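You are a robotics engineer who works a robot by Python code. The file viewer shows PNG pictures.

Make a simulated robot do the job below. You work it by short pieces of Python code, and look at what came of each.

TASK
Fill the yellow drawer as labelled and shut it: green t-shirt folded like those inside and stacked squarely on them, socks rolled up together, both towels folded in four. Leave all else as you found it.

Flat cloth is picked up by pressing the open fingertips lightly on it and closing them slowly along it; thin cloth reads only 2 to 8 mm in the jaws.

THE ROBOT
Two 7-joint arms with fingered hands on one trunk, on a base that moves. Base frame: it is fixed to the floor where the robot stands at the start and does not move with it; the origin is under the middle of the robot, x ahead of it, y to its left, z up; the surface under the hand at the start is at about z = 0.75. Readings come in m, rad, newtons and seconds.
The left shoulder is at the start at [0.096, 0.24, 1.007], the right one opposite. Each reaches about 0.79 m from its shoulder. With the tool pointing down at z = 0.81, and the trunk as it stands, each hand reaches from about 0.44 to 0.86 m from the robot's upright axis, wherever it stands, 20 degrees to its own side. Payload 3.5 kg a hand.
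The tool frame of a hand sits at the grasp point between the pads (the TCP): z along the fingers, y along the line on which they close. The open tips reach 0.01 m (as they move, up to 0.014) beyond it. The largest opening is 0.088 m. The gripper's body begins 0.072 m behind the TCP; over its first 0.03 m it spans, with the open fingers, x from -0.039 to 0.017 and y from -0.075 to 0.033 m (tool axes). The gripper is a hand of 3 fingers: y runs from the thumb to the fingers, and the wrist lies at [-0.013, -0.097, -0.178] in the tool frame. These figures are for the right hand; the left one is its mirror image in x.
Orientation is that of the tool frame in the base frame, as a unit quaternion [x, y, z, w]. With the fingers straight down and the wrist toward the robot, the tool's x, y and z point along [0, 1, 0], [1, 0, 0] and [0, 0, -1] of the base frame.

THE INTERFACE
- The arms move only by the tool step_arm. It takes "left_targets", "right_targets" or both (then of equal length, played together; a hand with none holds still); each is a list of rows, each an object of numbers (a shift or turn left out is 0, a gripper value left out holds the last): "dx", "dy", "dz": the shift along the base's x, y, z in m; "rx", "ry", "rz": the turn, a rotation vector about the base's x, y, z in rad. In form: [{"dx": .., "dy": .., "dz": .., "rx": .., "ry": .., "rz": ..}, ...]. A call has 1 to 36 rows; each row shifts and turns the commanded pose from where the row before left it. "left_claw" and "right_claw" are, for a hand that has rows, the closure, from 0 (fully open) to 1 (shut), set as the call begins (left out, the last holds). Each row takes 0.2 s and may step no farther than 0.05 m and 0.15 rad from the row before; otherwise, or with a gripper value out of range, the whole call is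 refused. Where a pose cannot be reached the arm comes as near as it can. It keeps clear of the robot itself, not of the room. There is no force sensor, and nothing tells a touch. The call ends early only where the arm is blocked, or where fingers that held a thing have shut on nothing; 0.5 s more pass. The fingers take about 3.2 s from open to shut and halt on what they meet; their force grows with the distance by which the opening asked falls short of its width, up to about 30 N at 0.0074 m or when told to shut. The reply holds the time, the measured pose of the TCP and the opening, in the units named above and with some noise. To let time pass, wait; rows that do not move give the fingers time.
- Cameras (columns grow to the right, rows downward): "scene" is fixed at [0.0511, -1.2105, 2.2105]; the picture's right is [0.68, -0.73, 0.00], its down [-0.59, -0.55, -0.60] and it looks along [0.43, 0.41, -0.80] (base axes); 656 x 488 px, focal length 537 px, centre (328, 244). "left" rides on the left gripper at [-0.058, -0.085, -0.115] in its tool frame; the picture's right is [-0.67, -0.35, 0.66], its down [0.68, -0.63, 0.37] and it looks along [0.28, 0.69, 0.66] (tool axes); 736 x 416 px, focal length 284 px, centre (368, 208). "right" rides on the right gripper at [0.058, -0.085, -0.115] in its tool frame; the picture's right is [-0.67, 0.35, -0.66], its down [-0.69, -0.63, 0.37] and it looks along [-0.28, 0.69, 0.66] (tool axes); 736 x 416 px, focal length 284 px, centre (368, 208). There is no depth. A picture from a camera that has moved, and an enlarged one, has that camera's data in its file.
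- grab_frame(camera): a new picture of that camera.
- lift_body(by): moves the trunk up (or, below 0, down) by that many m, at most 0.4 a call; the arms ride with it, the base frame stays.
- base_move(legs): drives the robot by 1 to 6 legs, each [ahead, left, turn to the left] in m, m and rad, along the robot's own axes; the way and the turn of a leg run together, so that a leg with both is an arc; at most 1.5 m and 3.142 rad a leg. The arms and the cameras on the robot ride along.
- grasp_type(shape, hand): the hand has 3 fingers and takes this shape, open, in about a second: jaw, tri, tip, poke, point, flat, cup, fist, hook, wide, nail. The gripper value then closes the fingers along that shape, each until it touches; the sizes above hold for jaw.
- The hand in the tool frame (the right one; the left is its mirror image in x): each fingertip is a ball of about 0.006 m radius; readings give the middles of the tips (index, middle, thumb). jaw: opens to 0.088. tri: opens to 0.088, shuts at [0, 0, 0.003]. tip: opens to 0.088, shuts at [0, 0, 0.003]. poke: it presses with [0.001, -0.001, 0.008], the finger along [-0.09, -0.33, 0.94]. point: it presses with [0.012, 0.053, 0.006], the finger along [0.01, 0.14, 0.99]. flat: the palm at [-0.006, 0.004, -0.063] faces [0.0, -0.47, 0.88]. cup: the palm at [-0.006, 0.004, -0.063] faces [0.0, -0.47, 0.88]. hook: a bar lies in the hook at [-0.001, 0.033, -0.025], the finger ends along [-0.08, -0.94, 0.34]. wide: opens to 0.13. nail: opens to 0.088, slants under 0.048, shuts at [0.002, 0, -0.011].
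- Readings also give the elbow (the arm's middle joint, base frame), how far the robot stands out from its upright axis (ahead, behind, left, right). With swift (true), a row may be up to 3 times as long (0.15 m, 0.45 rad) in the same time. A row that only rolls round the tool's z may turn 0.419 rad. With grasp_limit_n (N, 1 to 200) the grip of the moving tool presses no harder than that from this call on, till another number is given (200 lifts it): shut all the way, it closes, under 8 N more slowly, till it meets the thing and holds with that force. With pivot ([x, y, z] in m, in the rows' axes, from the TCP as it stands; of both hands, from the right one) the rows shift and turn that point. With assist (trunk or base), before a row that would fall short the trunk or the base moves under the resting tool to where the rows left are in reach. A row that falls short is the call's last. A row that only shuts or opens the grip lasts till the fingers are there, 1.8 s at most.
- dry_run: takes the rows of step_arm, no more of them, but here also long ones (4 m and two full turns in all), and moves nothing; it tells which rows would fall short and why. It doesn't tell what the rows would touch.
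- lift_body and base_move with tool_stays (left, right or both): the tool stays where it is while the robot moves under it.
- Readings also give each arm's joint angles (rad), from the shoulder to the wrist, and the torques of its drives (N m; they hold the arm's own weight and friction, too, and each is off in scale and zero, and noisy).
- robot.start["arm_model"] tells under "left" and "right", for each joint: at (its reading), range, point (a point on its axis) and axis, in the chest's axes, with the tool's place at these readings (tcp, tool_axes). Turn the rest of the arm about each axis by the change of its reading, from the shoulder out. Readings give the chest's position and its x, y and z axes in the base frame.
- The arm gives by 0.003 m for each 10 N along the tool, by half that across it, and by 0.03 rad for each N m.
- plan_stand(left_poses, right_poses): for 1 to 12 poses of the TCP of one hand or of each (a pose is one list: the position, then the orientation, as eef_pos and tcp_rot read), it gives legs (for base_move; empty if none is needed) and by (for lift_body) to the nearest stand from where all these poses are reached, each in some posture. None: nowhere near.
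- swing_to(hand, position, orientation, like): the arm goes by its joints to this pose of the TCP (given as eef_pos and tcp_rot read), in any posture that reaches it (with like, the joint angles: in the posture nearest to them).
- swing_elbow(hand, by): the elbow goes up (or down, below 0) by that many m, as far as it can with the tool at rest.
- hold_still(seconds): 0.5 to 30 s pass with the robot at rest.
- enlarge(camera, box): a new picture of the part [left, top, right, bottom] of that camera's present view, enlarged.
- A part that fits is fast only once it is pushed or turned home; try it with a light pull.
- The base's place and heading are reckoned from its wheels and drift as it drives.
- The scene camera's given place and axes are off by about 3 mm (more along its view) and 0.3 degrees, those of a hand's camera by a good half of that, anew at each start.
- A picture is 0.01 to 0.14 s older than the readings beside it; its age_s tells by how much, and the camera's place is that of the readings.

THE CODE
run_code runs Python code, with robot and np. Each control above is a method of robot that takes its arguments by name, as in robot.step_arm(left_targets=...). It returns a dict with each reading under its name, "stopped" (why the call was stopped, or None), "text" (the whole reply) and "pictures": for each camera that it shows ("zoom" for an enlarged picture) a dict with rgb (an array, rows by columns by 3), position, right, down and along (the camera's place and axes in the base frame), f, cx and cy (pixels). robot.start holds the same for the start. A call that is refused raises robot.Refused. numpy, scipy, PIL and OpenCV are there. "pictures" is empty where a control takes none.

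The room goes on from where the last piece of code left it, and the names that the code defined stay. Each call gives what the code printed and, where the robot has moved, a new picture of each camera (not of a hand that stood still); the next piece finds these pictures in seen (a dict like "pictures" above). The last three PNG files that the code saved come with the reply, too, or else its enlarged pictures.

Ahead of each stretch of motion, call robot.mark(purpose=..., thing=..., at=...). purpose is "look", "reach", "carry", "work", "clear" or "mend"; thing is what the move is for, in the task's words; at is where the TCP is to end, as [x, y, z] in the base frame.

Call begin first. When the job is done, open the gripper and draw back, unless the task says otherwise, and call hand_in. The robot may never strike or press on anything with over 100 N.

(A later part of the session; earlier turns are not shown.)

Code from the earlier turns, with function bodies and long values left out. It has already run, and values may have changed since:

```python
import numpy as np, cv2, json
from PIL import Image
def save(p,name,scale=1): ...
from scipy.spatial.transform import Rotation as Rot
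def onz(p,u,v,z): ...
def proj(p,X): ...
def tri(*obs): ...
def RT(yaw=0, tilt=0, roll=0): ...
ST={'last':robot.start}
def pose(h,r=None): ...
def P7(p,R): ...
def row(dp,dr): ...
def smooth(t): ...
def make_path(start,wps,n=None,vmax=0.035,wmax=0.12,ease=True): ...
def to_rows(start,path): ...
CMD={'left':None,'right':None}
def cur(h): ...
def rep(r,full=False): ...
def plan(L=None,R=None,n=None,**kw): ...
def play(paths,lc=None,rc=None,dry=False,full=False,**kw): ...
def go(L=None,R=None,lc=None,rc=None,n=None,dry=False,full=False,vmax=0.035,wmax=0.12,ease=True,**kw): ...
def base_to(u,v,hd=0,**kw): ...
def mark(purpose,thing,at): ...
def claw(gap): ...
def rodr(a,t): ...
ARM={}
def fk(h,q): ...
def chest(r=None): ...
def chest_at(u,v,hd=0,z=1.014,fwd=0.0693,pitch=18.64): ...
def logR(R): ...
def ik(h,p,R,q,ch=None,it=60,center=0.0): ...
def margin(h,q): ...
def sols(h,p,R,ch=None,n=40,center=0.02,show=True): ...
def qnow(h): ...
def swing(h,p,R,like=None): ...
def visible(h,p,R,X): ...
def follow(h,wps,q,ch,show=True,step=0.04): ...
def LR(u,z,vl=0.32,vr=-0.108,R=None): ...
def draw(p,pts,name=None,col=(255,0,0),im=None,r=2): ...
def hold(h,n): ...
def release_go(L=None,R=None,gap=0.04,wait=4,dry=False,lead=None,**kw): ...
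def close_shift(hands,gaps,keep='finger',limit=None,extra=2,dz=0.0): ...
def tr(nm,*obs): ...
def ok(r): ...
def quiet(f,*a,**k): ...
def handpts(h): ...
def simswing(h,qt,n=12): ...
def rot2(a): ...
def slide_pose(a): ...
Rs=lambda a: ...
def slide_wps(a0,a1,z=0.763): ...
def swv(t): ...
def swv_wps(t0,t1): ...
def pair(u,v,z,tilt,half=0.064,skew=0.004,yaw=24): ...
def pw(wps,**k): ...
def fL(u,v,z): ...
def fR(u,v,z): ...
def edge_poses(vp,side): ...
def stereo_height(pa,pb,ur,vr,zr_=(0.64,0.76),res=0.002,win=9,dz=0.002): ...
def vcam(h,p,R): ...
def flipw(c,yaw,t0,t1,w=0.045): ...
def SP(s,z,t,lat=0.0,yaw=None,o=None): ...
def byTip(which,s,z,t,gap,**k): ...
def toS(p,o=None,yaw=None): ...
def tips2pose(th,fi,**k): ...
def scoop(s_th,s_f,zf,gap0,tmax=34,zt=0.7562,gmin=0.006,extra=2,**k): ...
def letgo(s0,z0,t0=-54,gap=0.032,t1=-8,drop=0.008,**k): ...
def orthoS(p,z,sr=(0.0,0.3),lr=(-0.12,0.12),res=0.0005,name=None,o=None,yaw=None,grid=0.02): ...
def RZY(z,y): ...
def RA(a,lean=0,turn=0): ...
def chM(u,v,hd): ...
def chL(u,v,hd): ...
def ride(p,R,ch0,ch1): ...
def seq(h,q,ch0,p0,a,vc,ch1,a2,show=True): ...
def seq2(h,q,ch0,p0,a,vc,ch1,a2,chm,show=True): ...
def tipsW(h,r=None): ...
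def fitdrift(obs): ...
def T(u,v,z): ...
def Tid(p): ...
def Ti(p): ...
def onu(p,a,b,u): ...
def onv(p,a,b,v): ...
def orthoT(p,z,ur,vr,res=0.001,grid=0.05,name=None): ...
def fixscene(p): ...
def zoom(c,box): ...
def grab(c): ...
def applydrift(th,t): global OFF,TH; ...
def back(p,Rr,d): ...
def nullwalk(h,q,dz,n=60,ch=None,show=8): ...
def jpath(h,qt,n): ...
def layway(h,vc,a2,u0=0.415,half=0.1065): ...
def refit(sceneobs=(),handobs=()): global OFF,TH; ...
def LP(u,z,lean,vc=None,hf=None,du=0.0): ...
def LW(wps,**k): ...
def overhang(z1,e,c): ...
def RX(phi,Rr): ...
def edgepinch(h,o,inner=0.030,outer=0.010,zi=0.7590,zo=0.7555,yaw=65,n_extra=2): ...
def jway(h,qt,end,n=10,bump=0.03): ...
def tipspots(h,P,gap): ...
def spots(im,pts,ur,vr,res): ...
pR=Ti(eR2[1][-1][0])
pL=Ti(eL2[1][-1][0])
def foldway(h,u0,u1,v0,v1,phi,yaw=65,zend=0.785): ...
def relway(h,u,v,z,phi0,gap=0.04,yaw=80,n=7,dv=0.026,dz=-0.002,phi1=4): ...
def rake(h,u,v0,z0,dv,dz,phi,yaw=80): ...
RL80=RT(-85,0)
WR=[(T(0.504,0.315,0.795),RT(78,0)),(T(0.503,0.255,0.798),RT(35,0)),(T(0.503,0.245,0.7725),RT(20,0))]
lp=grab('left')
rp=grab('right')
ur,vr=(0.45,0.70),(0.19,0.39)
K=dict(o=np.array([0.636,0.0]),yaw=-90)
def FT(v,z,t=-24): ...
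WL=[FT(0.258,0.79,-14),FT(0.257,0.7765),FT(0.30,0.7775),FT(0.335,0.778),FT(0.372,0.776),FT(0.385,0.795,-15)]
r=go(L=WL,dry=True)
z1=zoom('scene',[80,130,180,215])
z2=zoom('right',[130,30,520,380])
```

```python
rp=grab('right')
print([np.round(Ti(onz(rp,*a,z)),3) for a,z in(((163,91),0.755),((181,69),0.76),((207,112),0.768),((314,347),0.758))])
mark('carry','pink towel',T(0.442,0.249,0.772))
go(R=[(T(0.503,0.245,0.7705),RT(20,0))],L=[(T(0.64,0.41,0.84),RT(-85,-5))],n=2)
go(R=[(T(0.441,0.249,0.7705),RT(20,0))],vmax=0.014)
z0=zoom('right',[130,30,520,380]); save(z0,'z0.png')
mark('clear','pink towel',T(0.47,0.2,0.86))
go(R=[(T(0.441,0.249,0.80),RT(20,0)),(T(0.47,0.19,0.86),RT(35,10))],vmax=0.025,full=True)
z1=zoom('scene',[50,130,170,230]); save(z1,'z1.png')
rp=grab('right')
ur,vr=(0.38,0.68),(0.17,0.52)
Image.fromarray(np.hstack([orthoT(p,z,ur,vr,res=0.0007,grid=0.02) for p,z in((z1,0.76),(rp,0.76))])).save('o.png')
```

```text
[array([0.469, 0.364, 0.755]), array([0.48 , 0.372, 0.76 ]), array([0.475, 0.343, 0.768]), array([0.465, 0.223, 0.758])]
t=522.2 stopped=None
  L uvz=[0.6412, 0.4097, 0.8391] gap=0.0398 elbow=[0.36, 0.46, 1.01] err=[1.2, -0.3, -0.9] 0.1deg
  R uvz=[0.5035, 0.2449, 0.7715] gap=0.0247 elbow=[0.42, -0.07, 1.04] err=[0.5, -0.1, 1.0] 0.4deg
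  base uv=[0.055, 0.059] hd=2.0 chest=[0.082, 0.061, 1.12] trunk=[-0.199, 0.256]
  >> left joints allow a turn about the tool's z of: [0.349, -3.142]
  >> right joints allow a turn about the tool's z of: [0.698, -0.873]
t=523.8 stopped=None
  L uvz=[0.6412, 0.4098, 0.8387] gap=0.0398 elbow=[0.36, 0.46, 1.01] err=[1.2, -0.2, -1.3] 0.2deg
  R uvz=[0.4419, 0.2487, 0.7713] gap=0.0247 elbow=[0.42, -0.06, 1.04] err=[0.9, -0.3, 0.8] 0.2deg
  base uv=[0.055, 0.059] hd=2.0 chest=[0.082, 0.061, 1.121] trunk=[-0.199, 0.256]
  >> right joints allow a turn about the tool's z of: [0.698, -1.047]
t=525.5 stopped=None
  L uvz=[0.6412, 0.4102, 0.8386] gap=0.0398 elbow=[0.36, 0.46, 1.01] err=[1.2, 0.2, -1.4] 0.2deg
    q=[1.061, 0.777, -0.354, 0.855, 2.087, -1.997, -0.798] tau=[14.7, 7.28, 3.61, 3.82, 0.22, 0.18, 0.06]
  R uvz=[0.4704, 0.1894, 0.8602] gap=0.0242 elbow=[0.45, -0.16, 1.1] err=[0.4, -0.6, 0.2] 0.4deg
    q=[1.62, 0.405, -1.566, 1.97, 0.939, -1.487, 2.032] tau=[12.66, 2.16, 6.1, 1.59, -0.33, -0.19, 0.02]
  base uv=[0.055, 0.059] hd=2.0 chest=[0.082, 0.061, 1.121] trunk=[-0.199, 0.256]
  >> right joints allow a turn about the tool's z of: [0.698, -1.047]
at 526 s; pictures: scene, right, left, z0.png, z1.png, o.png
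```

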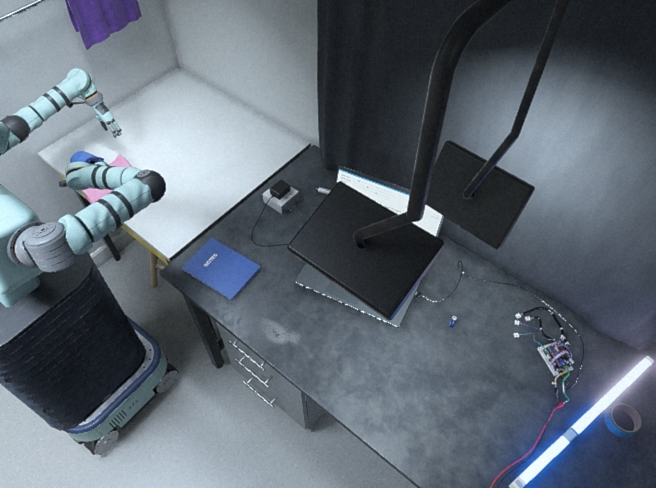

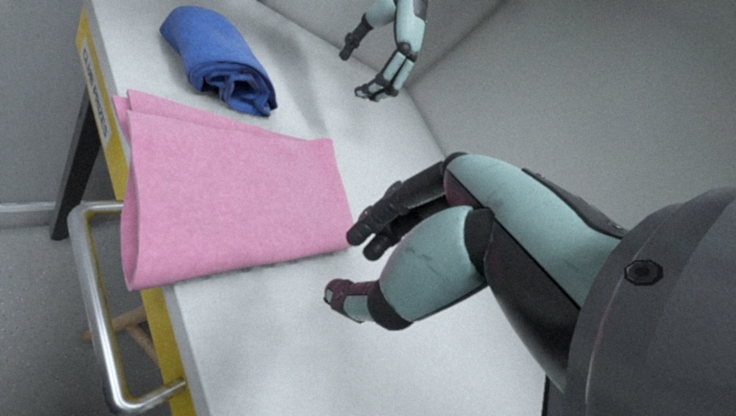

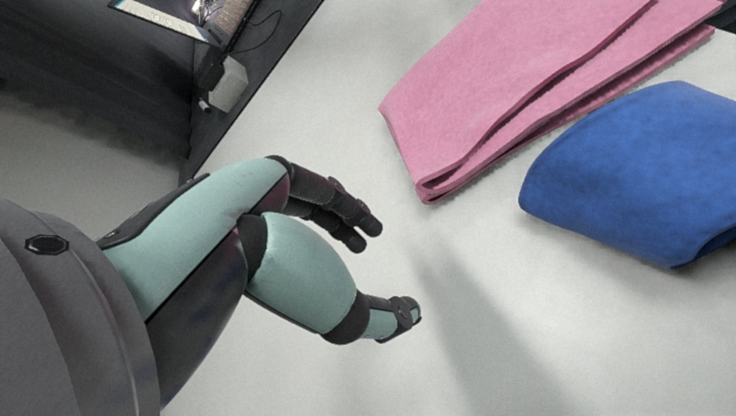

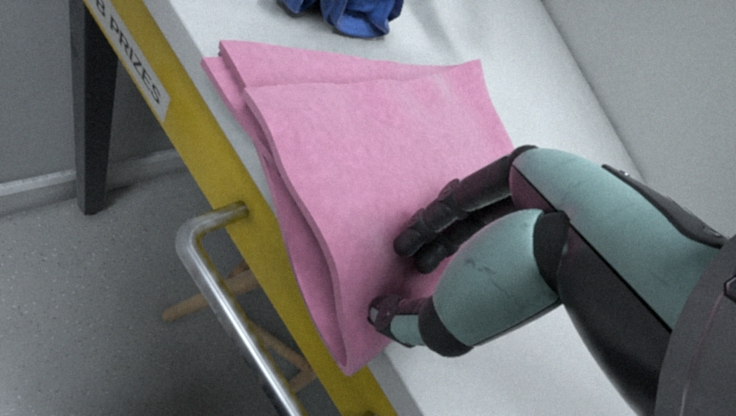

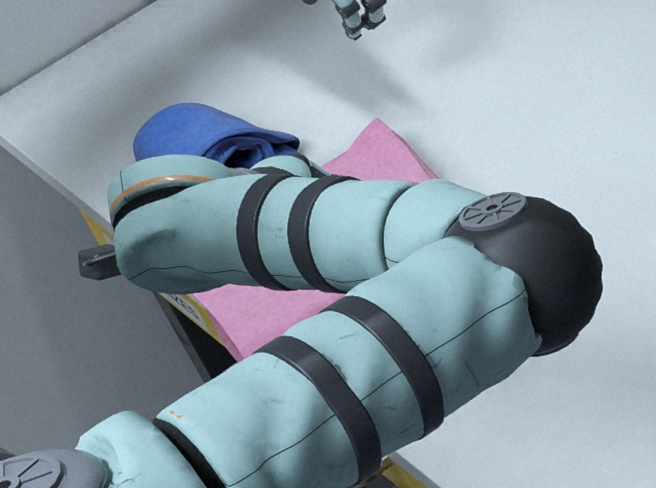

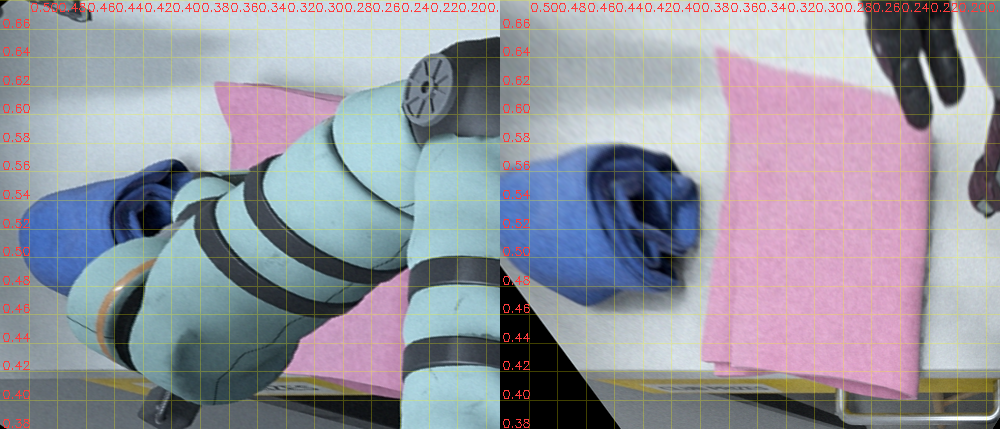

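```python
import inspect
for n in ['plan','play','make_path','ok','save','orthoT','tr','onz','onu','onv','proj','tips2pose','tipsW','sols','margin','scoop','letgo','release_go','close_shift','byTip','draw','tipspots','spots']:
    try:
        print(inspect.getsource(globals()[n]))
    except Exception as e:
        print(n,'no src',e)
p=grab('scene');save(p,'s0.png') if False else None
print(chM,chL)
```

```text
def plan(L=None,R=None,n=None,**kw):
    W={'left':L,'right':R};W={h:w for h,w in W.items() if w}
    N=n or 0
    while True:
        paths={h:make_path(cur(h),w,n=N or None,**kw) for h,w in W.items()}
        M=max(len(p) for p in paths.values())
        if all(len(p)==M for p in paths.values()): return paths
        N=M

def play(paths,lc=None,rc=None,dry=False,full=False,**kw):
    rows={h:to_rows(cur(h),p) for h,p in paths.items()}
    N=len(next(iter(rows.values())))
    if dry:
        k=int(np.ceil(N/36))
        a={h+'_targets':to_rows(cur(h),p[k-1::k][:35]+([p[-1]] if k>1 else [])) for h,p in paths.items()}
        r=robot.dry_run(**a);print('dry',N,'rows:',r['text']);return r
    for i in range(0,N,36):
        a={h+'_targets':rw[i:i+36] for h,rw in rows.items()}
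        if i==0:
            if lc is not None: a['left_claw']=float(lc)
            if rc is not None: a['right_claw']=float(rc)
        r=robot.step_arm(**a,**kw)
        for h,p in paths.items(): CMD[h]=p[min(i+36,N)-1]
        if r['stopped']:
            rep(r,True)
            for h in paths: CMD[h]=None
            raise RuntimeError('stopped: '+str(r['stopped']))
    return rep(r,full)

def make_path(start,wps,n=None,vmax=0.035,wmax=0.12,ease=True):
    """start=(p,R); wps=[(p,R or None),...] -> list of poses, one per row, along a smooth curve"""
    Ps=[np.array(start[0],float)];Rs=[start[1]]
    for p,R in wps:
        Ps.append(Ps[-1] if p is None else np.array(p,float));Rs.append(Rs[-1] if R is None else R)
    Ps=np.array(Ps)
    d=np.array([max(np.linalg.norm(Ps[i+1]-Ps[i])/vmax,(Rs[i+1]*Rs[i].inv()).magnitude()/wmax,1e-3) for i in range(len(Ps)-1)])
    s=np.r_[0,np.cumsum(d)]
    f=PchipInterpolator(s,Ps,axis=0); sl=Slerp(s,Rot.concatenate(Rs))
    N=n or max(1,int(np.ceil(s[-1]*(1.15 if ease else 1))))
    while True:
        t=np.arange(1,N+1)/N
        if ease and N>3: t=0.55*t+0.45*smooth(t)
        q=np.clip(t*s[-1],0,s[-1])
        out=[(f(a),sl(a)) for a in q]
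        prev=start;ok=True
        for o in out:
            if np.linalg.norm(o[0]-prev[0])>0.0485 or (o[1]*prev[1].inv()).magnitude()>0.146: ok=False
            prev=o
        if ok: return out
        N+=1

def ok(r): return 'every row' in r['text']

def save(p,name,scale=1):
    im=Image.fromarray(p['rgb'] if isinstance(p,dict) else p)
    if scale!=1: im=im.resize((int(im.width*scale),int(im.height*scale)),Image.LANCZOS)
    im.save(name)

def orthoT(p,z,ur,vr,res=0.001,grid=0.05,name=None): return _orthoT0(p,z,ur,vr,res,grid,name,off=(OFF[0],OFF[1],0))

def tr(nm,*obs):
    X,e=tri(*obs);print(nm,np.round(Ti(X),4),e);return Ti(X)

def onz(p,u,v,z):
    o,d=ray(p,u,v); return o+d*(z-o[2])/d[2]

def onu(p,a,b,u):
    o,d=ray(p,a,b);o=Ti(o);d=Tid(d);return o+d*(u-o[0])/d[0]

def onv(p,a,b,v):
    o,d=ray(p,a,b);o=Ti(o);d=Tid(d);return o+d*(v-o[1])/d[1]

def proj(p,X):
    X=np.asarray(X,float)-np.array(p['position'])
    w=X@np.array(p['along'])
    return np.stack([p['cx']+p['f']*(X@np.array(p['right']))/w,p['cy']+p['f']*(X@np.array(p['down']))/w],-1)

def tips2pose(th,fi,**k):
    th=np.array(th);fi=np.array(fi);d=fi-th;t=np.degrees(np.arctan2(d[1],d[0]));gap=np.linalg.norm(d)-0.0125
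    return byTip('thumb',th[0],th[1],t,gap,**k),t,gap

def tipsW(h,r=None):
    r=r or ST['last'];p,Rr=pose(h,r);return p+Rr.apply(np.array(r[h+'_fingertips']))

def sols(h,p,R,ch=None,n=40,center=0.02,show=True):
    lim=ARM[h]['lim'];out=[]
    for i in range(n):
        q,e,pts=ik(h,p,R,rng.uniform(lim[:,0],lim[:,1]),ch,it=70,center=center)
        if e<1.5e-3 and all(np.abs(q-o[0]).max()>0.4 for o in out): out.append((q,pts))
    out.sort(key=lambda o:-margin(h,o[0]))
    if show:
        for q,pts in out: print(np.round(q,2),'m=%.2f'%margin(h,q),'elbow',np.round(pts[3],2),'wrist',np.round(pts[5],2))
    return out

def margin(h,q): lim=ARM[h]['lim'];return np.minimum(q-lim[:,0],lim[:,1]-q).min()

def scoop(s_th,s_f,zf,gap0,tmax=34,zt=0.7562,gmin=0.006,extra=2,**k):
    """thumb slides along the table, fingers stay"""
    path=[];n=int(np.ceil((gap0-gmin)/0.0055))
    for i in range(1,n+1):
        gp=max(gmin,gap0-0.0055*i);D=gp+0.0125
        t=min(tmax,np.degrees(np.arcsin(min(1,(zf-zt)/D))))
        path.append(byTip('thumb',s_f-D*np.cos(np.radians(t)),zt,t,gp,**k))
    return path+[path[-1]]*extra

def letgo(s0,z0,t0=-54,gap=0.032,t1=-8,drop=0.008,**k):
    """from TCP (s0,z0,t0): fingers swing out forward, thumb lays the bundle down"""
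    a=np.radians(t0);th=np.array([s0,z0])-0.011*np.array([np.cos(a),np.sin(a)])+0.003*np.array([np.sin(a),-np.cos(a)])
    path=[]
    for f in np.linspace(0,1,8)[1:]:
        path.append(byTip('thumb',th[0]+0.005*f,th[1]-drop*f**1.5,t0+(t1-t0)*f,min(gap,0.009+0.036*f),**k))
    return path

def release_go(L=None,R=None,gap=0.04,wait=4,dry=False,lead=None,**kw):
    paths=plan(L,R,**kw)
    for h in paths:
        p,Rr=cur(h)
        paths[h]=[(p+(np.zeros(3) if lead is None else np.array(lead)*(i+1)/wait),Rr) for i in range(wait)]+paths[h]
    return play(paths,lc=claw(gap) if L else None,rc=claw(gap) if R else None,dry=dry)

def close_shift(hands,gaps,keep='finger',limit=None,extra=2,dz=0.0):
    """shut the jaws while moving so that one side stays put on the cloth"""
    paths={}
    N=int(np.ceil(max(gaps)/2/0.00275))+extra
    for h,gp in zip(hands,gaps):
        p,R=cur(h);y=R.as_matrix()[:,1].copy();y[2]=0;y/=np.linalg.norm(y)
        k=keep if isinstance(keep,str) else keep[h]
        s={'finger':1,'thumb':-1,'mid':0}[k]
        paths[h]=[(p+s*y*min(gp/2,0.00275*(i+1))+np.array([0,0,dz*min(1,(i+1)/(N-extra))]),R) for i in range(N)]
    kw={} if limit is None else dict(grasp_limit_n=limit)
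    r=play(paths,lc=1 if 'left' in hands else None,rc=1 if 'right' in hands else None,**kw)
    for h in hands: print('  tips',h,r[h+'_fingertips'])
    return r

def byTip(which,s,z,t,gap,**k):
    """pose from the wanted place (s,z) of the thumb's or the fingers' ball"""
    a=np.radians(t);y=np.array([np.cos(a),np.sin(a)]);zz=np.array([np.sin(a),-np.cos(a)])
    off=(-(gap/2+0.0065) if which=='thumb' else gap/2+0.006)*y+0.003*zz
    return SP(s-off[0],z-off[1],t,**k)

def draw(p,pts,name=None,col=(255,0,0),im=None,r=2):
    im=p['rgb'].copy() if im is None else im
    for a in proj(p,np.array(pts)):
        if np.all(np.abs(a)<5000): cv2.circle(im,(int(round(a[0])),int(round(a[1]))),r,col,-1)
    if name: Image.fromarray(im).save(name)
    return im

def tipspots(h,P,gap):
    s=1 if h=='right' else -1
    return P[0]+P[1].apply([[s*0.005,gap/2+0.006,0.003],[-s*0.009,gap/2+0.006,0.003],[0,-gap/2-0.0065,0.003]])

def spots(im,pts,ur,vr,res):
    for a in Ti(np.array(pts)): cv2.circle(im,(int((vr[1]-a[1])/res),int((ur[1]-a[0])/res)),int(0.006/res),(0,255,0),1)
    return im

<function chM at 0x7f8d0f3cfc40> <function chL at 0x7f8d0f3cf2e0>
at 526 s; pictures: none, as the robot has not moved
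```

```python
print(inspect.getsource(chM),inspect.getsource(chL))
p=grab('scene');save(p,'s0.png',1.5)
print(proj(p,[T(0.733,0.549,1.081),T(0.983,0.55,1.095),T(0.5,0.3,0.75),T(1.145,0.635,0.75),T(0.423,-0.148,0.75)]))
```

```text
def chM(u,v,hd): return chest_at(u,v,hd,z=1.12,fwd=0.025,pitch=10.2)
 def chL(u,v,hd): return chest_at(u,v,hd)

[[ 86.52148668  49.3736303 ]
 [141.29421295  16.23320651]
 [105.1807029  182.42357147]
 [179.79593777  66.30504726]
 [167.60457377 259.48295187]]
at 526 s; pictures: s0.png
```

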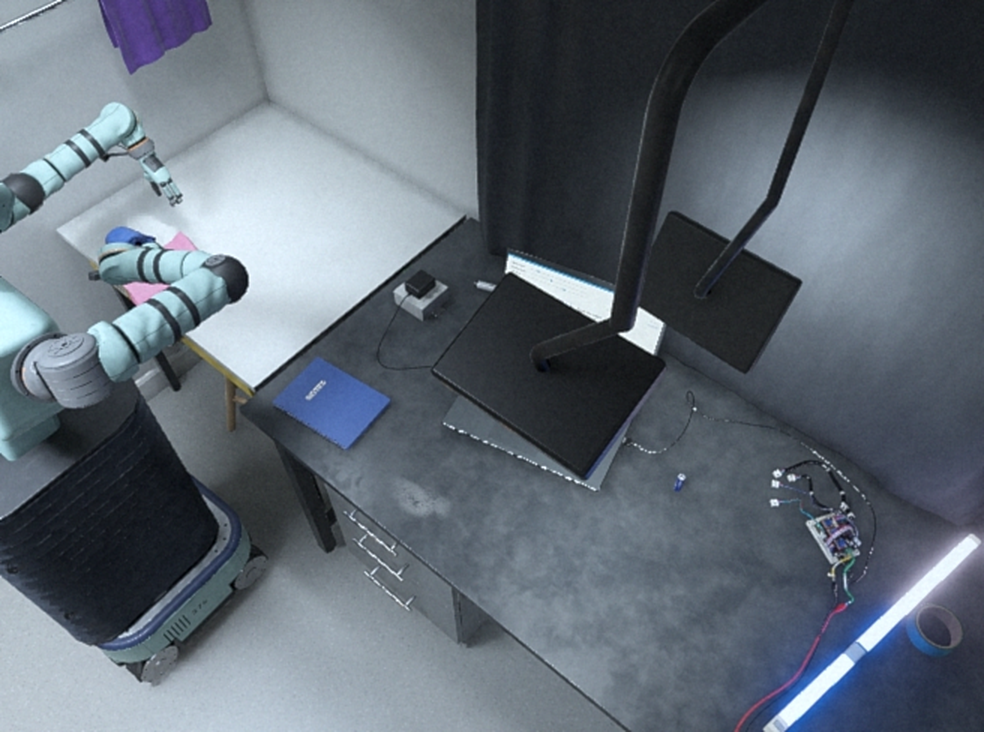

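```python
print({k:v for k,v in ST['last'].items() if k not in('pictures','text')})
print(ARM['left']['lim'].T,ARM['right']['lim'].T)
qL0=[2.0,-0.13,-1.09,0.64,0,-1.36,-2.2];qR0=[1.69,1.07,-1.1,1.07,-0.22,-0.45,-0.18]
for chf,nm in((chM,'M'),(chL,'L')):
  for st in [(0.10,0.20,45),(0.12,0.22,40),(0.12,0.24,45),(0.12,0.26,50)]:
    ch=chf(*st)
    for a in(25,40):
        ql,el,pl=ik('left',T(0.753,0.549,1.10),RA(a+8,12),qL0,ch,it=80,center=0.004)
        qr,er,pr=ik('right',T(0.963,0.550,1.114),RA(a,12),qR0,ch,it=80,center=0.004)
        print(nm,st,a,'L e%.3f'%el,np.round(ql,2),'sh',np.round(pl[1],2),'elb',np.round(pl[3],2),'| R e%.3f'%er,np.round(qr,2),'elb',np.round(pr[3],2))
```

```text
{'stopped': None, 'time_s': 525.5, 'left_eef_pos': [0.6148, 0.4387, 0.8386], 'left_tcp_rot': [0.996, 0.073, -0.003, -0.043], 'left_finger_gap': 0.0398, 'left_shape': 'jaw', 'left_fingertips': [[-0.0049, 0.0251, 0.0035], [0.0101, 0.0261, 0.003], [0.0004, -0.0272, 0.0017]], 'left_joint angles': [1.061, 0.777, -0.354, 0.855, 2.087, -1.997, -0.798], 'left_joint torques': [14.7, 7.28, 3.61, 3.82, 0.22, 0.18, 0.06], 'left_elbow': [0.328, 0.473, 1.014], 'right_eef_pos': [0.458, 0.2078, 0.8602], 'right_tcp_rot': [0.435, 0.897, 0.076, 0.039], 'right_finger_gap': 0.0242, 'right_shape': 'jaw', 'right_fingertips': [[0.0047, 0.0161, 0.0038], [-0.0092, 0.0168, 0.0028], [0.0001, -0.0182, 0.0015]], 'right_joint angles': [1.62, 0.405, -1.566, 1.97, 0.939, -1.487, 2.032], 'right_joint torques': [12.66, 2.16, 6.1, 1.59, -0.33, -0.19, 0.02], 'right_elbow': [0.458, -0.143, 1.095], "right joints allow a turn about the tool's z of": [0.698, -1.047], 'trunk travel left (down, up)': [-0.199, 0.256], 'robot x, y, heading': [0.0518, 0.0522, 0.097], 'stands out': [0.66, 0.26, 0.48, 0.31], 'chest position': [0.0784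, 0.0553, 1.1214], 'chest axes': [[0.9798, 0.0961, -0.1751], [-0.0979, 0.9952, -0.0016], [0.1741, 0.0187, 0.9845]]}
[[-1.15192 -0.40143 -2.56563  0.03491 -2.86234 -2.86234 -3.00197]
 [ 2.96706  2.56563  2.56563  2.51327  2.86234  2.86234  3.00197]] [[-1.15192 -0.40143 -2.56563  0.03491 -2.86234 -2.86234 -3.00197]
 [ 2.96706  2.56563  2.56563  2.51327  2.86234  2.86234  3.00197]]
M (0.1, 0.2, 45) 25 L e0.051 [ 1.8  -0.37 -1.55  0.08 -0.03 -1.1  -1.81] sh [-0.01  0.42  1.13] elb [0.29 0.42 1.08] | R e0.000 [ 1.53  0.58 -1.03  0.29 -1.55 -0.32  1.04] elb [0.57 0.26 1.1 ]
M (0.1, 0.2, 45) 40 L e0.102 [ 1.79 -0.37 -1.61  0.06 -0.01 -1.35 -1.48] sh [-0.01  0.42  1.13] elb [0.29 0.42 1.08] | R e0.031 [ 1.55  0.51 -1.3   0.06 -1.74 -0.67  1.52] elb [0.56 0.28 1.09]
M (0.12, 0.22, 40) 25 L e0.000 [ 1.7  -0.24 -1.36  0.34 -0.14 -1.31 -1.85] sh [0.03 0.45 1.13] elb [0.33 0.46 1.07] | R e0.000 [ 1.47  0.57 -0.88  0.53 -1.18 -0.3   0.51] elb [0.6  0.23 1.08]
M (0.12, 0.22, 40) 40 L e0.047 [ 1.72 -0.23 -1.55  0.36  0.03 -1.59 -1.49] sh [0.03 0.45 1.13] elb [0.33 0.47 1.07] | R e0.018 [ 1.5   0.56 -1.18  0.38 -1.61 -0.6   1.19] elb [0.59 0.24 1.08]
M (0.12, 0.24, 45) 25 L e0.043 [ 1.79 -0.28 -1.55  0.36  0.1  -1.35 -1.81] sh [0.01 0.46 1.13] elb [0.31 0.48 1.09] | R e0.000 [ 1.31  0.86 -0.89  0.93 -0.67 -0.43  0.14] elb [0.63 0.21 1.07]
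M (0.12, 0.24, 45) 40 L e0.086 [ 1.77 -0.37 -1.61  0.15  0.04 -1.46 -1.5 ] sh [0.01 0.46 1.13] elb [0.31 0.46 1.08] | R e0.000 [ 1.29  0.79 -0.89  0.72 -1.58 -0.52  0.89] elb [0.63 0.22 1.06]
M (0.12, 0.26, 50) 25 L e0.039 [ 1.79 -0.37 -1.45  0.41 -0.   -1.31 -1.89] sh [-0.    0.47  1.13] elb [0.29 0.49 1.08] | R e0.000 [ 1.18  1.1  -0.88  1.16 -0.53 -0.52  0.15] elb [0.65 0.19 1.08]
M (0.12, 0.26, 50) 40 L e0.200 [ 1.83 -0.37 -1.65  0.06  0.1  -1.45 -1.5 ] sh [-0.    0.47  1.13] elb [0.29 0.49 1.09] | R e0.000 [ 1.09  1.   -0.75  1.   -1.38 -0.5   0.67] elb [0.64 0.21 1.05]
L (0.1, 0.2, 45) 25 L e0.000 [ 2.04 -0.17 -1.26  0.5   0.01 -1.31 -2.07] sh [0.03 0.45 1.02] elb [0.33 0.49 1.02] | R e0.000 [ 1.69  1.01 -1.05  0.98 -0.12 -0.45 -0.23] elb [0.65 0.2  1.03]
L (0.1, 0.2, 45) 40 L e0.037 [ 2.09 -0.37 -1.51  0.06  0.05 -1.3  -1.67] sh [0.03 0.45 1.02] elb [0.33 0.42 1.01] | R e0.000 [ 1.51  0.88 -0.67  0.88 -1.2  -0.25  0.24] elb [0.64 0.21 0.98]
L (0.12, 0.22, 40) 25 L e0.000 [ 1.88  0.07 -1.15  1.    0.04 -1.65 -2.13] sh [0.07 0.48 1.02] elb [0.36 0.57 1.  ] | R e0.000 [ 1.72  0.94 -1.06  1.06 -0.08 -0.51 -0.24] elb [0.66 0.19 1.03]
L (0.12, 0.22, 40) 40 L e0.000 [ 1.92 -0.11 -1.19  0.61 -0.15 -1.64 -1.78] sh [0.07 0.48 1.02] elb [0.37 0.51 0.99] | R e0.000 [ 1.55  0.84 -0.77  0.96 -0.97 -0.32  0.1 ] elb [0.66 0.2  0.98]
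L (0.12, 0.24, 45) 25 L e0.000 [ 2.   -0.12 -1.23  0.76  0.09 -1.55 -2.07] sh [0.05 0.49 1.02] elb [0.35 0.54 1.01] | R e0.000 [ 1.61  1.18 -1.03  1.28 -0.02 -0.58 -0.22] elb [0.68 0.18 1.03]
L (0.12, 0.24, 45) 40 L e0.009 [ 2.1  -0.37 -1.56  0.23  0.2  -1.47 -1.68] sh [0.05 0.49 1.02] elb [0.35 0.47 1.01] | R e0.000 [ 1.43  1.09 -0.78  1.19 -0.75 -0.4   0.03] elb [0.68 0.19 0.98]
L (0.12, 0.26, 50) 25 L e0.002 [ 2.22 -0.37 -1.56  0.39  0.4  -1.36 -1.97] sh [0.03 0.51 1.03] elb [0.33 0.49 1.03] | R e0.000 [ 1.49  1.41 -0.97  1.44 -0.   -0.61 -0.14] elb [0.68 0.18 1.04]
L (0.12, 0.26, 50) 40 L e0.150 [ 2.18 -0.37 -1.57  0.07  0.21 -1.4  -1.68] sh [0.03 0.51 1.03] elb [0.33 0.5  1.02] | R e0.000 [ 1.27  1.32 -0.74  1.36 -0.68 -0.47  0.11] elb [0.68 0.18 1.  ]
at 526 s; pictures: none, as the robot has not moved
```

```python
p=grab('scene')
for nm,(x,y) in dict(scr_tl=(339,167),scr_tr=(444,212),pan1=(340,183),pan2=(288,248)).items():
    print(nm,[np.round(Ti(onz(p,x,y,z)),2).tolist() for z in(0.8,1.0,1.2,1.4)])
STP=(0.11,0.20,43)
ch=chL(*STP)
def back(P,R,d): return tuple(Ti(T(*P)-R.apply([0,0,d])))
GL=((0.753,0.549,1.10),RA(35,12));GR=((0.963,0.550,1.114),RA(33,12))
oL=follow('left',[GL,(back(*GL,0.065),GL[1]),((0.66,0.47,1.02),RA(30,12)),((0.60,0.42,0.99),RA(20,12))],qL0,ch)
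oR=follow('right',[GR,(back(*GR,0.065),GR[1]),((0.83,0.46,1.02),RA(30,12)),((0.76,0.38,0.99),RA(20,12))],qR0,ch)
```

```text
scr_tl [[1.08, -0.34, 0.8], [0.93, -0.47, 1.0], [0.77, -0.59, 1.2], [0.62, -0.71, 1.4]]
scr_tr [[1.15, -0.75, 0.8], [0.98, -0.82, 1.0], [0.82, -0.88, 1.2], [0.65, -0.95, 1.4]]
pan1 [[1.02, -0.4, 0.8], [0.87, -0.51, 1.0], [0.73, -0.63, 1.2], [0.58, -0.74, 1.4]]
pan2 [[0.69, -0.45, 0.8], [0.59, -0.56, 1.0], [0.49, -0.66, 1.2], [0.39, -0.77, 1.4]]
l [0.75 0.55 1.1 ] e=0.000 m=0.36 [ 1.95 -0.05 -1.19  0.73 -0.03 -1.47 -2.06] elb [0.34 0.52 1.01] wr [0.61 0.43 1.01]
l [0.7  0.54 1.06] e=0.000 m=0.45 [ 1.76  0.11 -1.17  1.19 -0.02 -1.75 -2.06] elb [0.32 0.58 0.96] wr [0.56 0.42 0.97]
l [0.66 0.47 1.02] e=0.000 m=0.43 [ 1.62  0.03 -1.18  1.41  0.02 -2.   -2.12] elb [0.31 0.56 0.92] wr [0.51 0.35 0.94]
l [0.6  0.42 0.99] e=0.000 m=0.40 [ 1.47  0.   -1.18  1.72  0.13 -2.26 -2.26] elb [0.3  0.55 0.88] wr [0.44 0.31 0.94]
r [0.96 0.55 1.11] e=0.000 m=0.92 [ 1.62  0.91 -0.92  0.95 -0.54 -0.38 -0.08] elb [0.66 0.2  1.01] wr [0.81 0.44 1.05]
r [0.91 0.54 1.08] e=0.000 m=1.12 [ 1.49  1.   -0.91  1.31 -0.35 -0.66 -0.13] elb [0.66 0.16 0.98] wr [0.75 0.43 1.02]
r [0.83 0.46 1.02] e=0.000 m=0.62 [ 1.15  1.22 -0.8   1.89 -0.21 -1.02 -0.06] elb [0.66 0.06 0.95] wr [0.67 0.35 0.96]
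r [0.76 0.38 0.99] e=0.000 m=0.19 [ 0.88  1.41 -0.63  2.33  0.06 -1.34  0.06] elb [ 0.64 -0.01  0.97] wr [0.59 0.28 0.96]
at 526 s; pictures: none, as the robot has not moved
```

```python
chm=chM(*STP)
qLr,e1,p1=ik('left',T(0.66,0.46,1.10),RA(28,12),oL[2][2],chm,it=80,center=0.002)
qRr,e2,p2=ik('right',T(0.82,0.44,1.10),RA(28,12),oR[2][2],chm,it=80,center=0.002)
print(np.round(qLr,2),e1,np.round(p1[3],2),np.round(qRr,2),e2,np.round(p2[3],2))
n=20
wl=jpath('left',qLr,n);wr=jpath('right',qRr,n)
cp,cR=chest()
for i in range(0,n,2):
    a=(smooth(np.arange(1,n+1)/n)*0.5+0.5*np.arange(1,n+1)/n)[i]
    ql=qnow('left')+(qLr-qnow('left'))*a;qr=qnow('right')+(qRr-qnow('right'))*a
    PL=Ti(fk('left',ql)[2]@cR.T+cp);PR=Ti(fk('right',qr)[2]@cR.T+cp)
    print(i,'L',np.round(Ti(wl[i][0]),2),'wr',np.round(PL[5],2),'el',np.round(PL[3],2),'| R',np.round(Ti(wr[i][0]),2),'wr',np.round(PR[5],2),'el',np.round(PR[3],2))
print(np.round(Ti(wl[-1][0]),3),np.round(Ti(wr[-1][0]),3))
r=go(L=wl,R=wr,dry=True,vmax=0.045,wmax=0.14)
```

```text
[ 1.55 -0.02 -1.29  1.22  0.08 -1.88 -2.02] 2.7929399572160442e-08 [0.29 0.53 1.05] [ 1.03  1.12 -0.85  1.76 -0.3  -0.95 -0.01] 8.654532893224984e-09 [0.62 0.04 1.05]
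0 L [0.64 0.4  0.84] wr [0.65 0.47 1.03] el [0.36 0.46 1.01] | R [0.48 0.19 0.87] wr [0.38 0.1  1.02] el [ 0.45 -0.17  1.09]
2 L [0.66 0.39 0.83] wr [0.66 0.42 1.03] el [0.37 0.44 1.01] | R [0.51 0.18 0.88] wr [0.4  0.09 1.03] el [ 0.45 -0.19  1.08]
4 L [0.68 0.36 0.82] wr [0.67 0.36 1.03] el [0.39 0.41 1.01] | R [0.56 0.16 0.9 ] wr [0.43 0.07 1.03] el [ 0.44 -0.21  1.08]
6 L [0.7  0.33 0.84] wr [0.67 0.28 1.03] el [0.4  0.38 1.01] | R [0.61 0.12 0.93] wr [0.46 0.04 1.04] el [ 0.44 -0.24  1.07]
8 L [0.73 0.28 0.86] wr [0.65 0.2  1.03] el [0.41 0.35 1.02] | R [0.66 0.07 0.95] wr [0.48 0.01 1.04] el [ 0.43 -0.27  1.06]
10 L [0.75 0.21 0.91] wr [0.63 0.12 1.04] el [0.41 0.31 1.02] | R [0.7  0.01 0.98] wr [ 0.51 -0.03  1.04] el [ 0.41 -0.3   1.05]
12 L [0.76 0.14 0.96] wr [0.59 0.05 1.04] el [0.42 0.28 1.03] | R [ 0.73 -0.05  1.01] wr [ 0.53 -0.08  1.04] el [ 0.4  -0.33  1.05]
14 L [0.74 0.05 1.02] wr [ 0.55 -0.01  1.04] el [0.41 0.24 1.04] | R [ 0.75 -0.12  1.04] wr [ 0.54 -0.12  1.04] el [ 0.38 -0.35  1.05]
16 L [ 0.7  -0.02  1.06] wr [ 0.5  -0.05  1.04] el [0.41 0.22 1.04] | R [ 0.75 -0.17  1.07] wr [ 0.55 -0.16  1.05] el [ 0.36 -0.37  1.05]
18 L [ 0.66 -0.08  1.09] wr [ 0.47 -0.08  1.03] el [0.41 0.2  1.05] | R [ 0.75 -0.21  1.09] wr [ 0.56 -0.19  1.05] el [ 0.35 -0.39  1.05]
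[ 0.643 -0.104  1.103] [ 0.751 -0.224  1.103]
dry 29 rows: every row is in reach
left fingertips at the last pose, as now bent (base frame): [[0.666, -0.054, 1.102], [0.67, -0.06, 1.089], [0.635, -0.097, 1.108]]
right fingertips at the last pose, as now bent (base frame): [[0.777, -0.179, 1.097], [0.774, -0.172, 1.108], [0.755, -0.203, 1.107]]
at 526 s; pictures: scene
```

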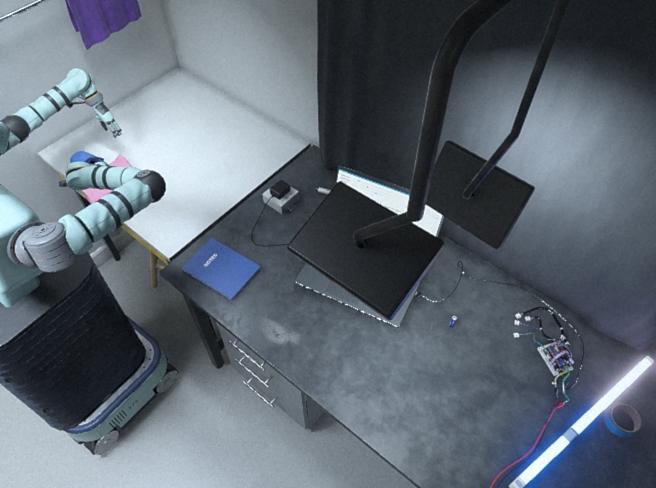

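```python
qLr,e1,p1=ik('left',T(0.645,0.46,1.10),RA(28,12),qLr,chm,it=80,center=0.002)
qRr,e2,p2=ik('right',T(0.835,0.445,1.10),RA(28,12),qRr,chm,it=80,center=0.002)
print(np.round(qLr,2),np.round(p1[3],2),np.round(qRr,2),np.round(p2[3],2))
n=12
wl=jpath('left',qLr,n);wr=jpath('right',qRr,n)
wl=[(p+np.array([0,0,0.04*np.sin(np.pi*(i+1)/n)]),R_) for i,(p,R_) in enumerate(wl)]
r=go(L=wl,R=wr,dry=True,vmax=0.045,wmax=0.14)
if ok(r):
    mark('reach','purple towel',T(0.753,0.549,1.10))
    go(L=wl,R=wr,lc=claw(0.05),rc=claw(0.05),vmax=0.045,wmax=0.14,full=True)
    c0=chest()
    for h in('left','right'):
        print(h,'elbow after turn',np.round(ride(Ti(ST['last'][h+'_elbow']),Rot.identity(),c0,chm)[0],3))
```

```text
[ 1.53  0.02 -1.29  1.32  0.1  -1.94 -2.01] [0.28 0.54 1.04] [ 1.04  1.09 -0.84  1.69 -0.33 -0.89 -0.01] [0.62 0.05 1.05]
dry 29 rows: every row is in reach
left fingertips at the last pose, as now bent (base frame): [[0.654, -0.045, 1.102], [0.658, -0.051, 1.089], [0.623, -0.088, 1.108]]
right fingertips at the last pose, as now bent (base frame): [[0.792, -0.184, 1.097], [0.789, -0.177, 1.108], [0.77, -0.208, 1.107]]
t=532.5 stopped=None
  L uvz=[0.633, -0.0944, 1.1018] gap=0.0481 elbow=[0.42, 0.19, 1.11] err=[1.3, -0.1, -1.0] 0.3deg
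    q=[1.756, 0.066, -1.538, 1.342, 0.492, -2.1, -1.707] tau=[13.45, 3.13, 5.34, -0.27, -0.6, -0.43, -0.04]
  R uvz=[0.7655, -0.2306, 1.1026] gap=0.0486 elbow=[0.38, -0.35, 1.22] err=[0.1, -0.4, -0.7] 0.3deg
    q=[1.943, 1.155, -2.162, 1.719, -0.093, -1.335, 0.862] tau=[13.1, 2.6, 5.39, -1.15, -0.29, -0.5, -0.01]
  base uv=[0.055, 0.059] hd=2.0 chest=[0.083, 0.057, 1.12] trunk=[-0.199, 0.256]
  >> left joints allow a turn about the tool's z of: [1.571, -5.236]
  >> right joints allow a turn about the tool's z of: [1.92, -0.524]
left elbow after turn [0.29  0.54  1.106]
right elbow after turn [0.617 0.108 1.223]
at 533 s; pictures: scene, right, left
```

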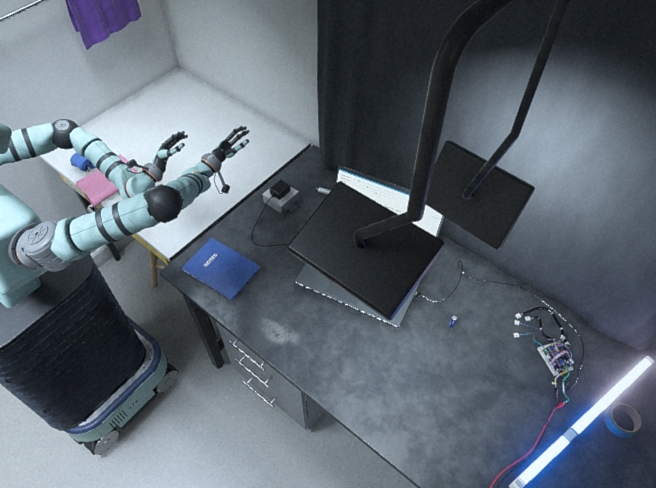

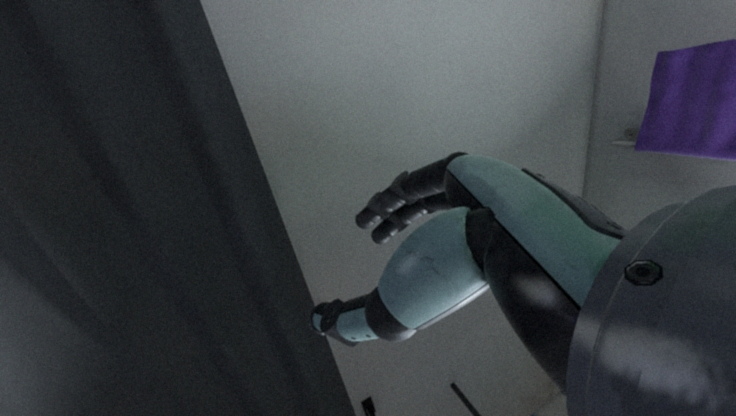

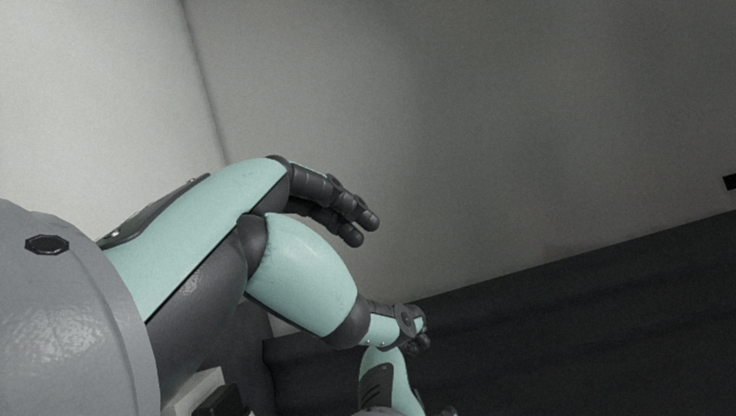

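```python
mark('reach','purple towel',T(0.753,0.549,1.10))
r=base_to(*STP)
if not r['stopped']:
    r=robot.lift_body(by=-0.09);CMD['left']=CMD['right']=None;rep(r,True)
ps=grab('scene');pl=grab('left');pr=grab('right')
pz=zoom('scene',(20,0,200,134))
save(pz,'a.png');save(pl,'b.png');save(pr,'c.png')
```

```text
t=535.4 stopped=None
  L uvz=[0.6466, 0.4616, 1.102] gap=0.0481 elbow=[0.29, 0.54, 1.11]
  R uvz=[0.8359, 0.4474, 1.1025] gap=0.0486 elbow=[0.62, 0.11, 1.22]
  base uv=[0.113, 0.197] hd=43.4 chest=[0.133, 0.213, 1.121] trunk=[-0.199, 0.256]
t=537.1 stopped=None
  L uvz=[0.6449, 0.4605, 1.0144] gap=0.0481 elbow=[0.31, 0.56, 0.92]
    q=[1.588, 0.047, -1.196, 1.508, 0.061, -2.084, -2.124] tau=[12.18, 0.75, 5.35, 2.17, -0.65, -0.24, -0.02]
  R uvz=[0.8344, 0.4462, 1.015] gap=0.0486 elbow=[0.66, 0.05, 0.98]
    q=[1.19, 1.309, -0.902, 1.929, -0.188, -1.063, 0.066] tau=[10.47, 6.77, 6.11, 1.1, -0.4, -0.15, -0.03]
  base uv=[0.113, 0.196] hd=43.4 chest=[0.162, 0.241, 1.019] trunk=[-0.109, 0.346]
at 537 s; pictures: scene, right, left, a.png, b.png, c.png
```

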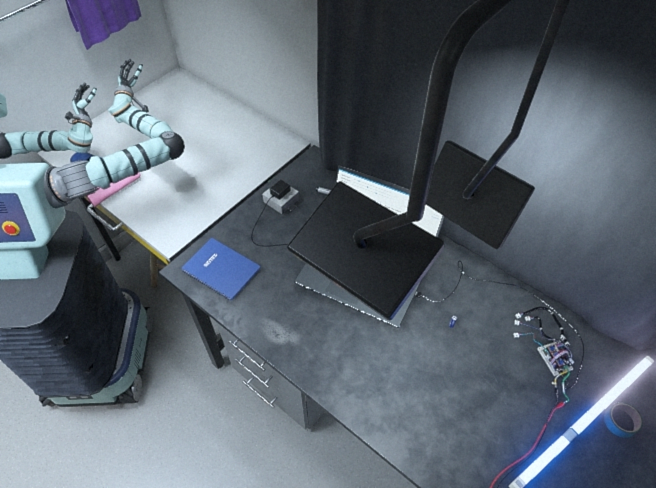

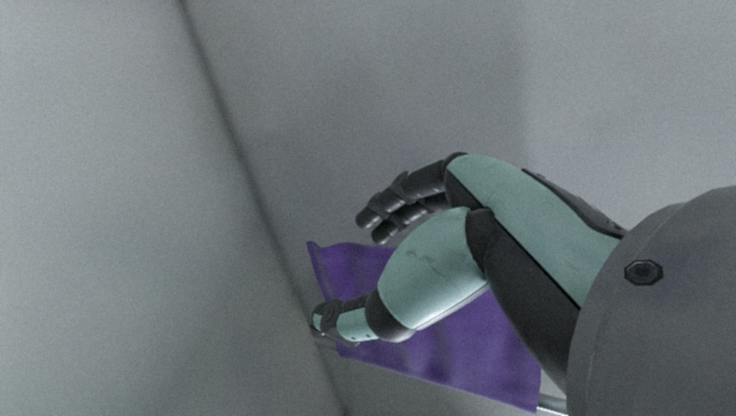

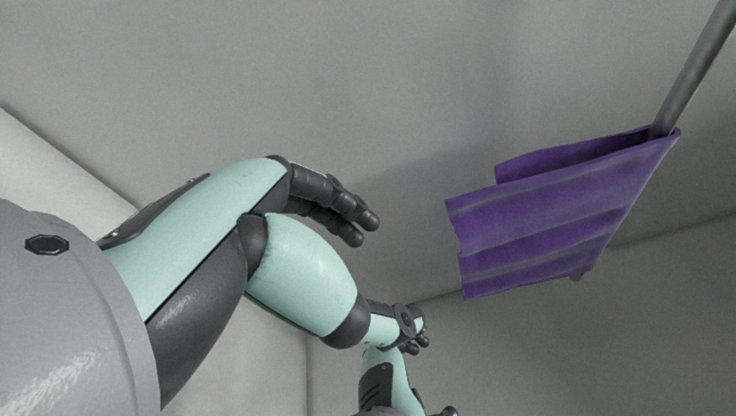

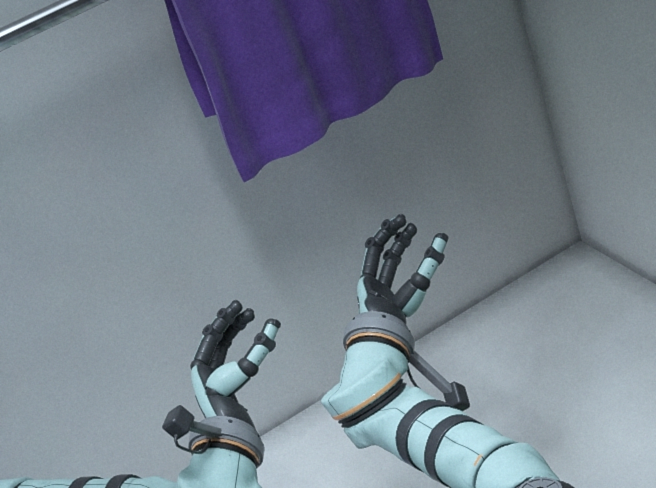

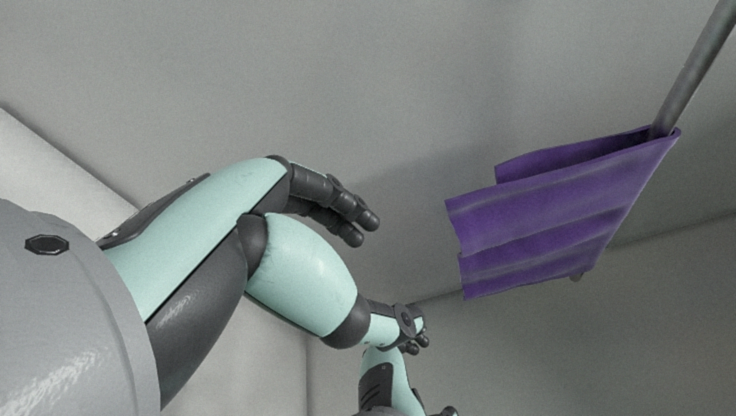

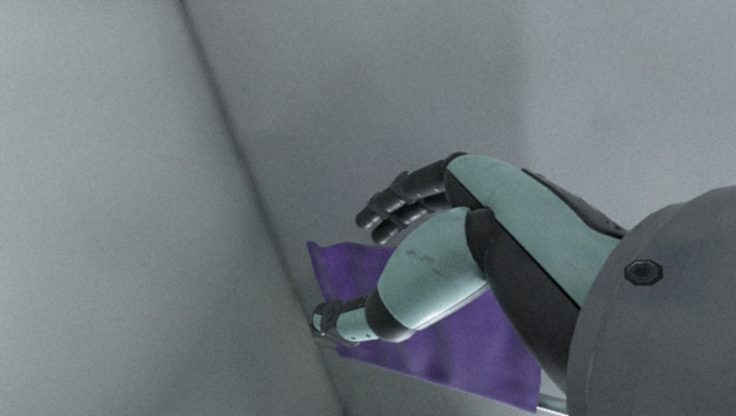

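```python
pz2=zoom('scene',(60,40,170,122))
im=draw(pz2,list(tipsW('left'))+list(tipsW('right')))
print(np.round(proj(pz2,tipsW('left')),1),np.round(proj(pz2,tipsW('right')),1))
Image.fromarray(im).save('a.png')
C=[T(0.733,0.549,1.081),T(0.983,0.550,1.095)]
print(proj(pl,C),proj(pr,C),proj(pz,C))
plz=zoom('left',(400,130,640,320));prz=zoom('right',(260,190,460,370))
draw(plz,C,'b.png');draw(prz,C,'c.png')
```

```text
[[130.5 256.7]
 [151.  271.1]
 [190.3 286.5]] [[415.  131.1]
 [398.2 117.4]
 [463.7 147.2]]
[[451.03203674 211.91360568]
 [468.32395391 310.43213523]] [[547.07598216 262.88153767]
 [295.5211542  254.08850624]] [[242.5655962  179.87581412]
 [442.01830088  59.19627871]]
at 537 s; pictures: a.png, b.png, c.png
```

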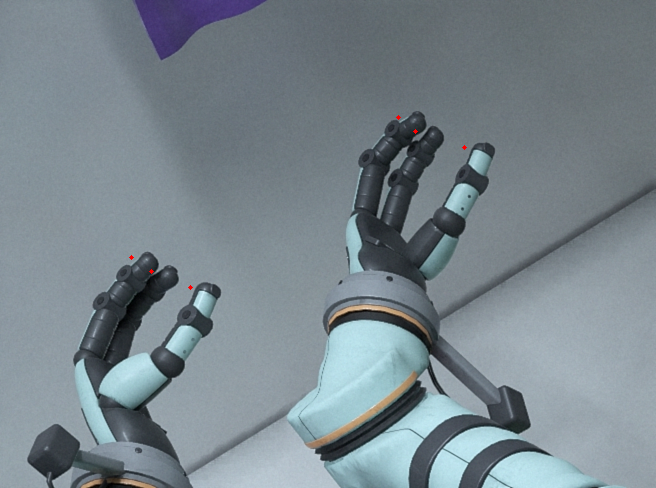

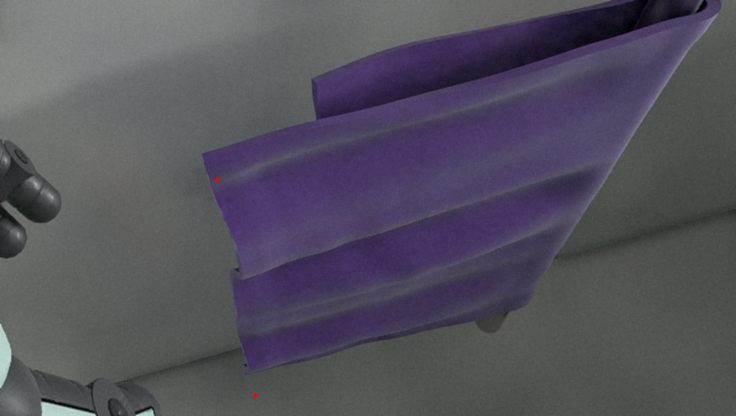

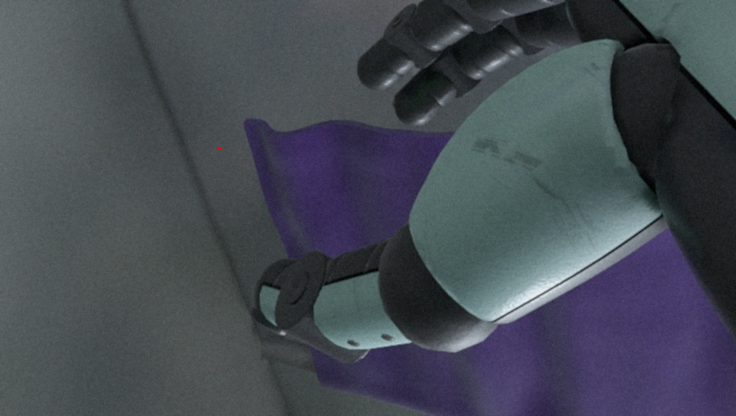

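```python
tl=tipsW('left');trr=tipsW('right')
pzr=robot.enlarge(camera='scene',box=[60,40,170,122])['pictures']['zoom']
refit(sceneobs=[(pzr,(149,259),tl[0]),(pzr,(170,273),tl[1]),(pzr,(209,291),tl[2]),(pzr,(417,119),trr[1]),(pzr,(435,134),trr[0]),(pzr,(484,151),trr[2])],
      handobs=[(plz,(203,153),(0.733,0.549,1.081)),(prz,(245,121),(0.983,0.550,1.095))])
pz=zoom('scene',(20,0,200,134))
near=tr('near',(plz,203,153),(pz,245,181))
far=tr('far',(prz,245,121),(pz,442,60))
far2=tr('far',(prz,245,121),(plz,245,373))
print(rep(ST['last'])['time_s'])
```

```text
TH-TH0 1.48 deg OFF [ 0.0031 -0.0108] res mm [0.3 0.7 0.8 2.1 1.3 1.2 1.8 5.4]
near [0.7344 0.549  1.0793] [0.0004, 0.0004]
far [0.9855 0.5539 1.0915] [0.0007, 0.0007]
far [0.9856 0.5511 1.0925] [0.0024, 0.0024]
t=537.1 stopped=None
  L uvz=[0.6499, 0.45, 1.0144] gap=0.0481 elbow=[0.31, 0.56, 0.92]
  R uvz=[0.8391, 0.4324, 1.015] gap=0.0486 elbow=[0.66, 0.04, 0.98]
  base uv=[0.114, 0.195] hd=42.4 chest=[0.164, 0.239, 1.019] trunk=[-0.109, 0.346]
537.1
at 537 s; pictures: 769_zoom.png, 770_zoom.png
```

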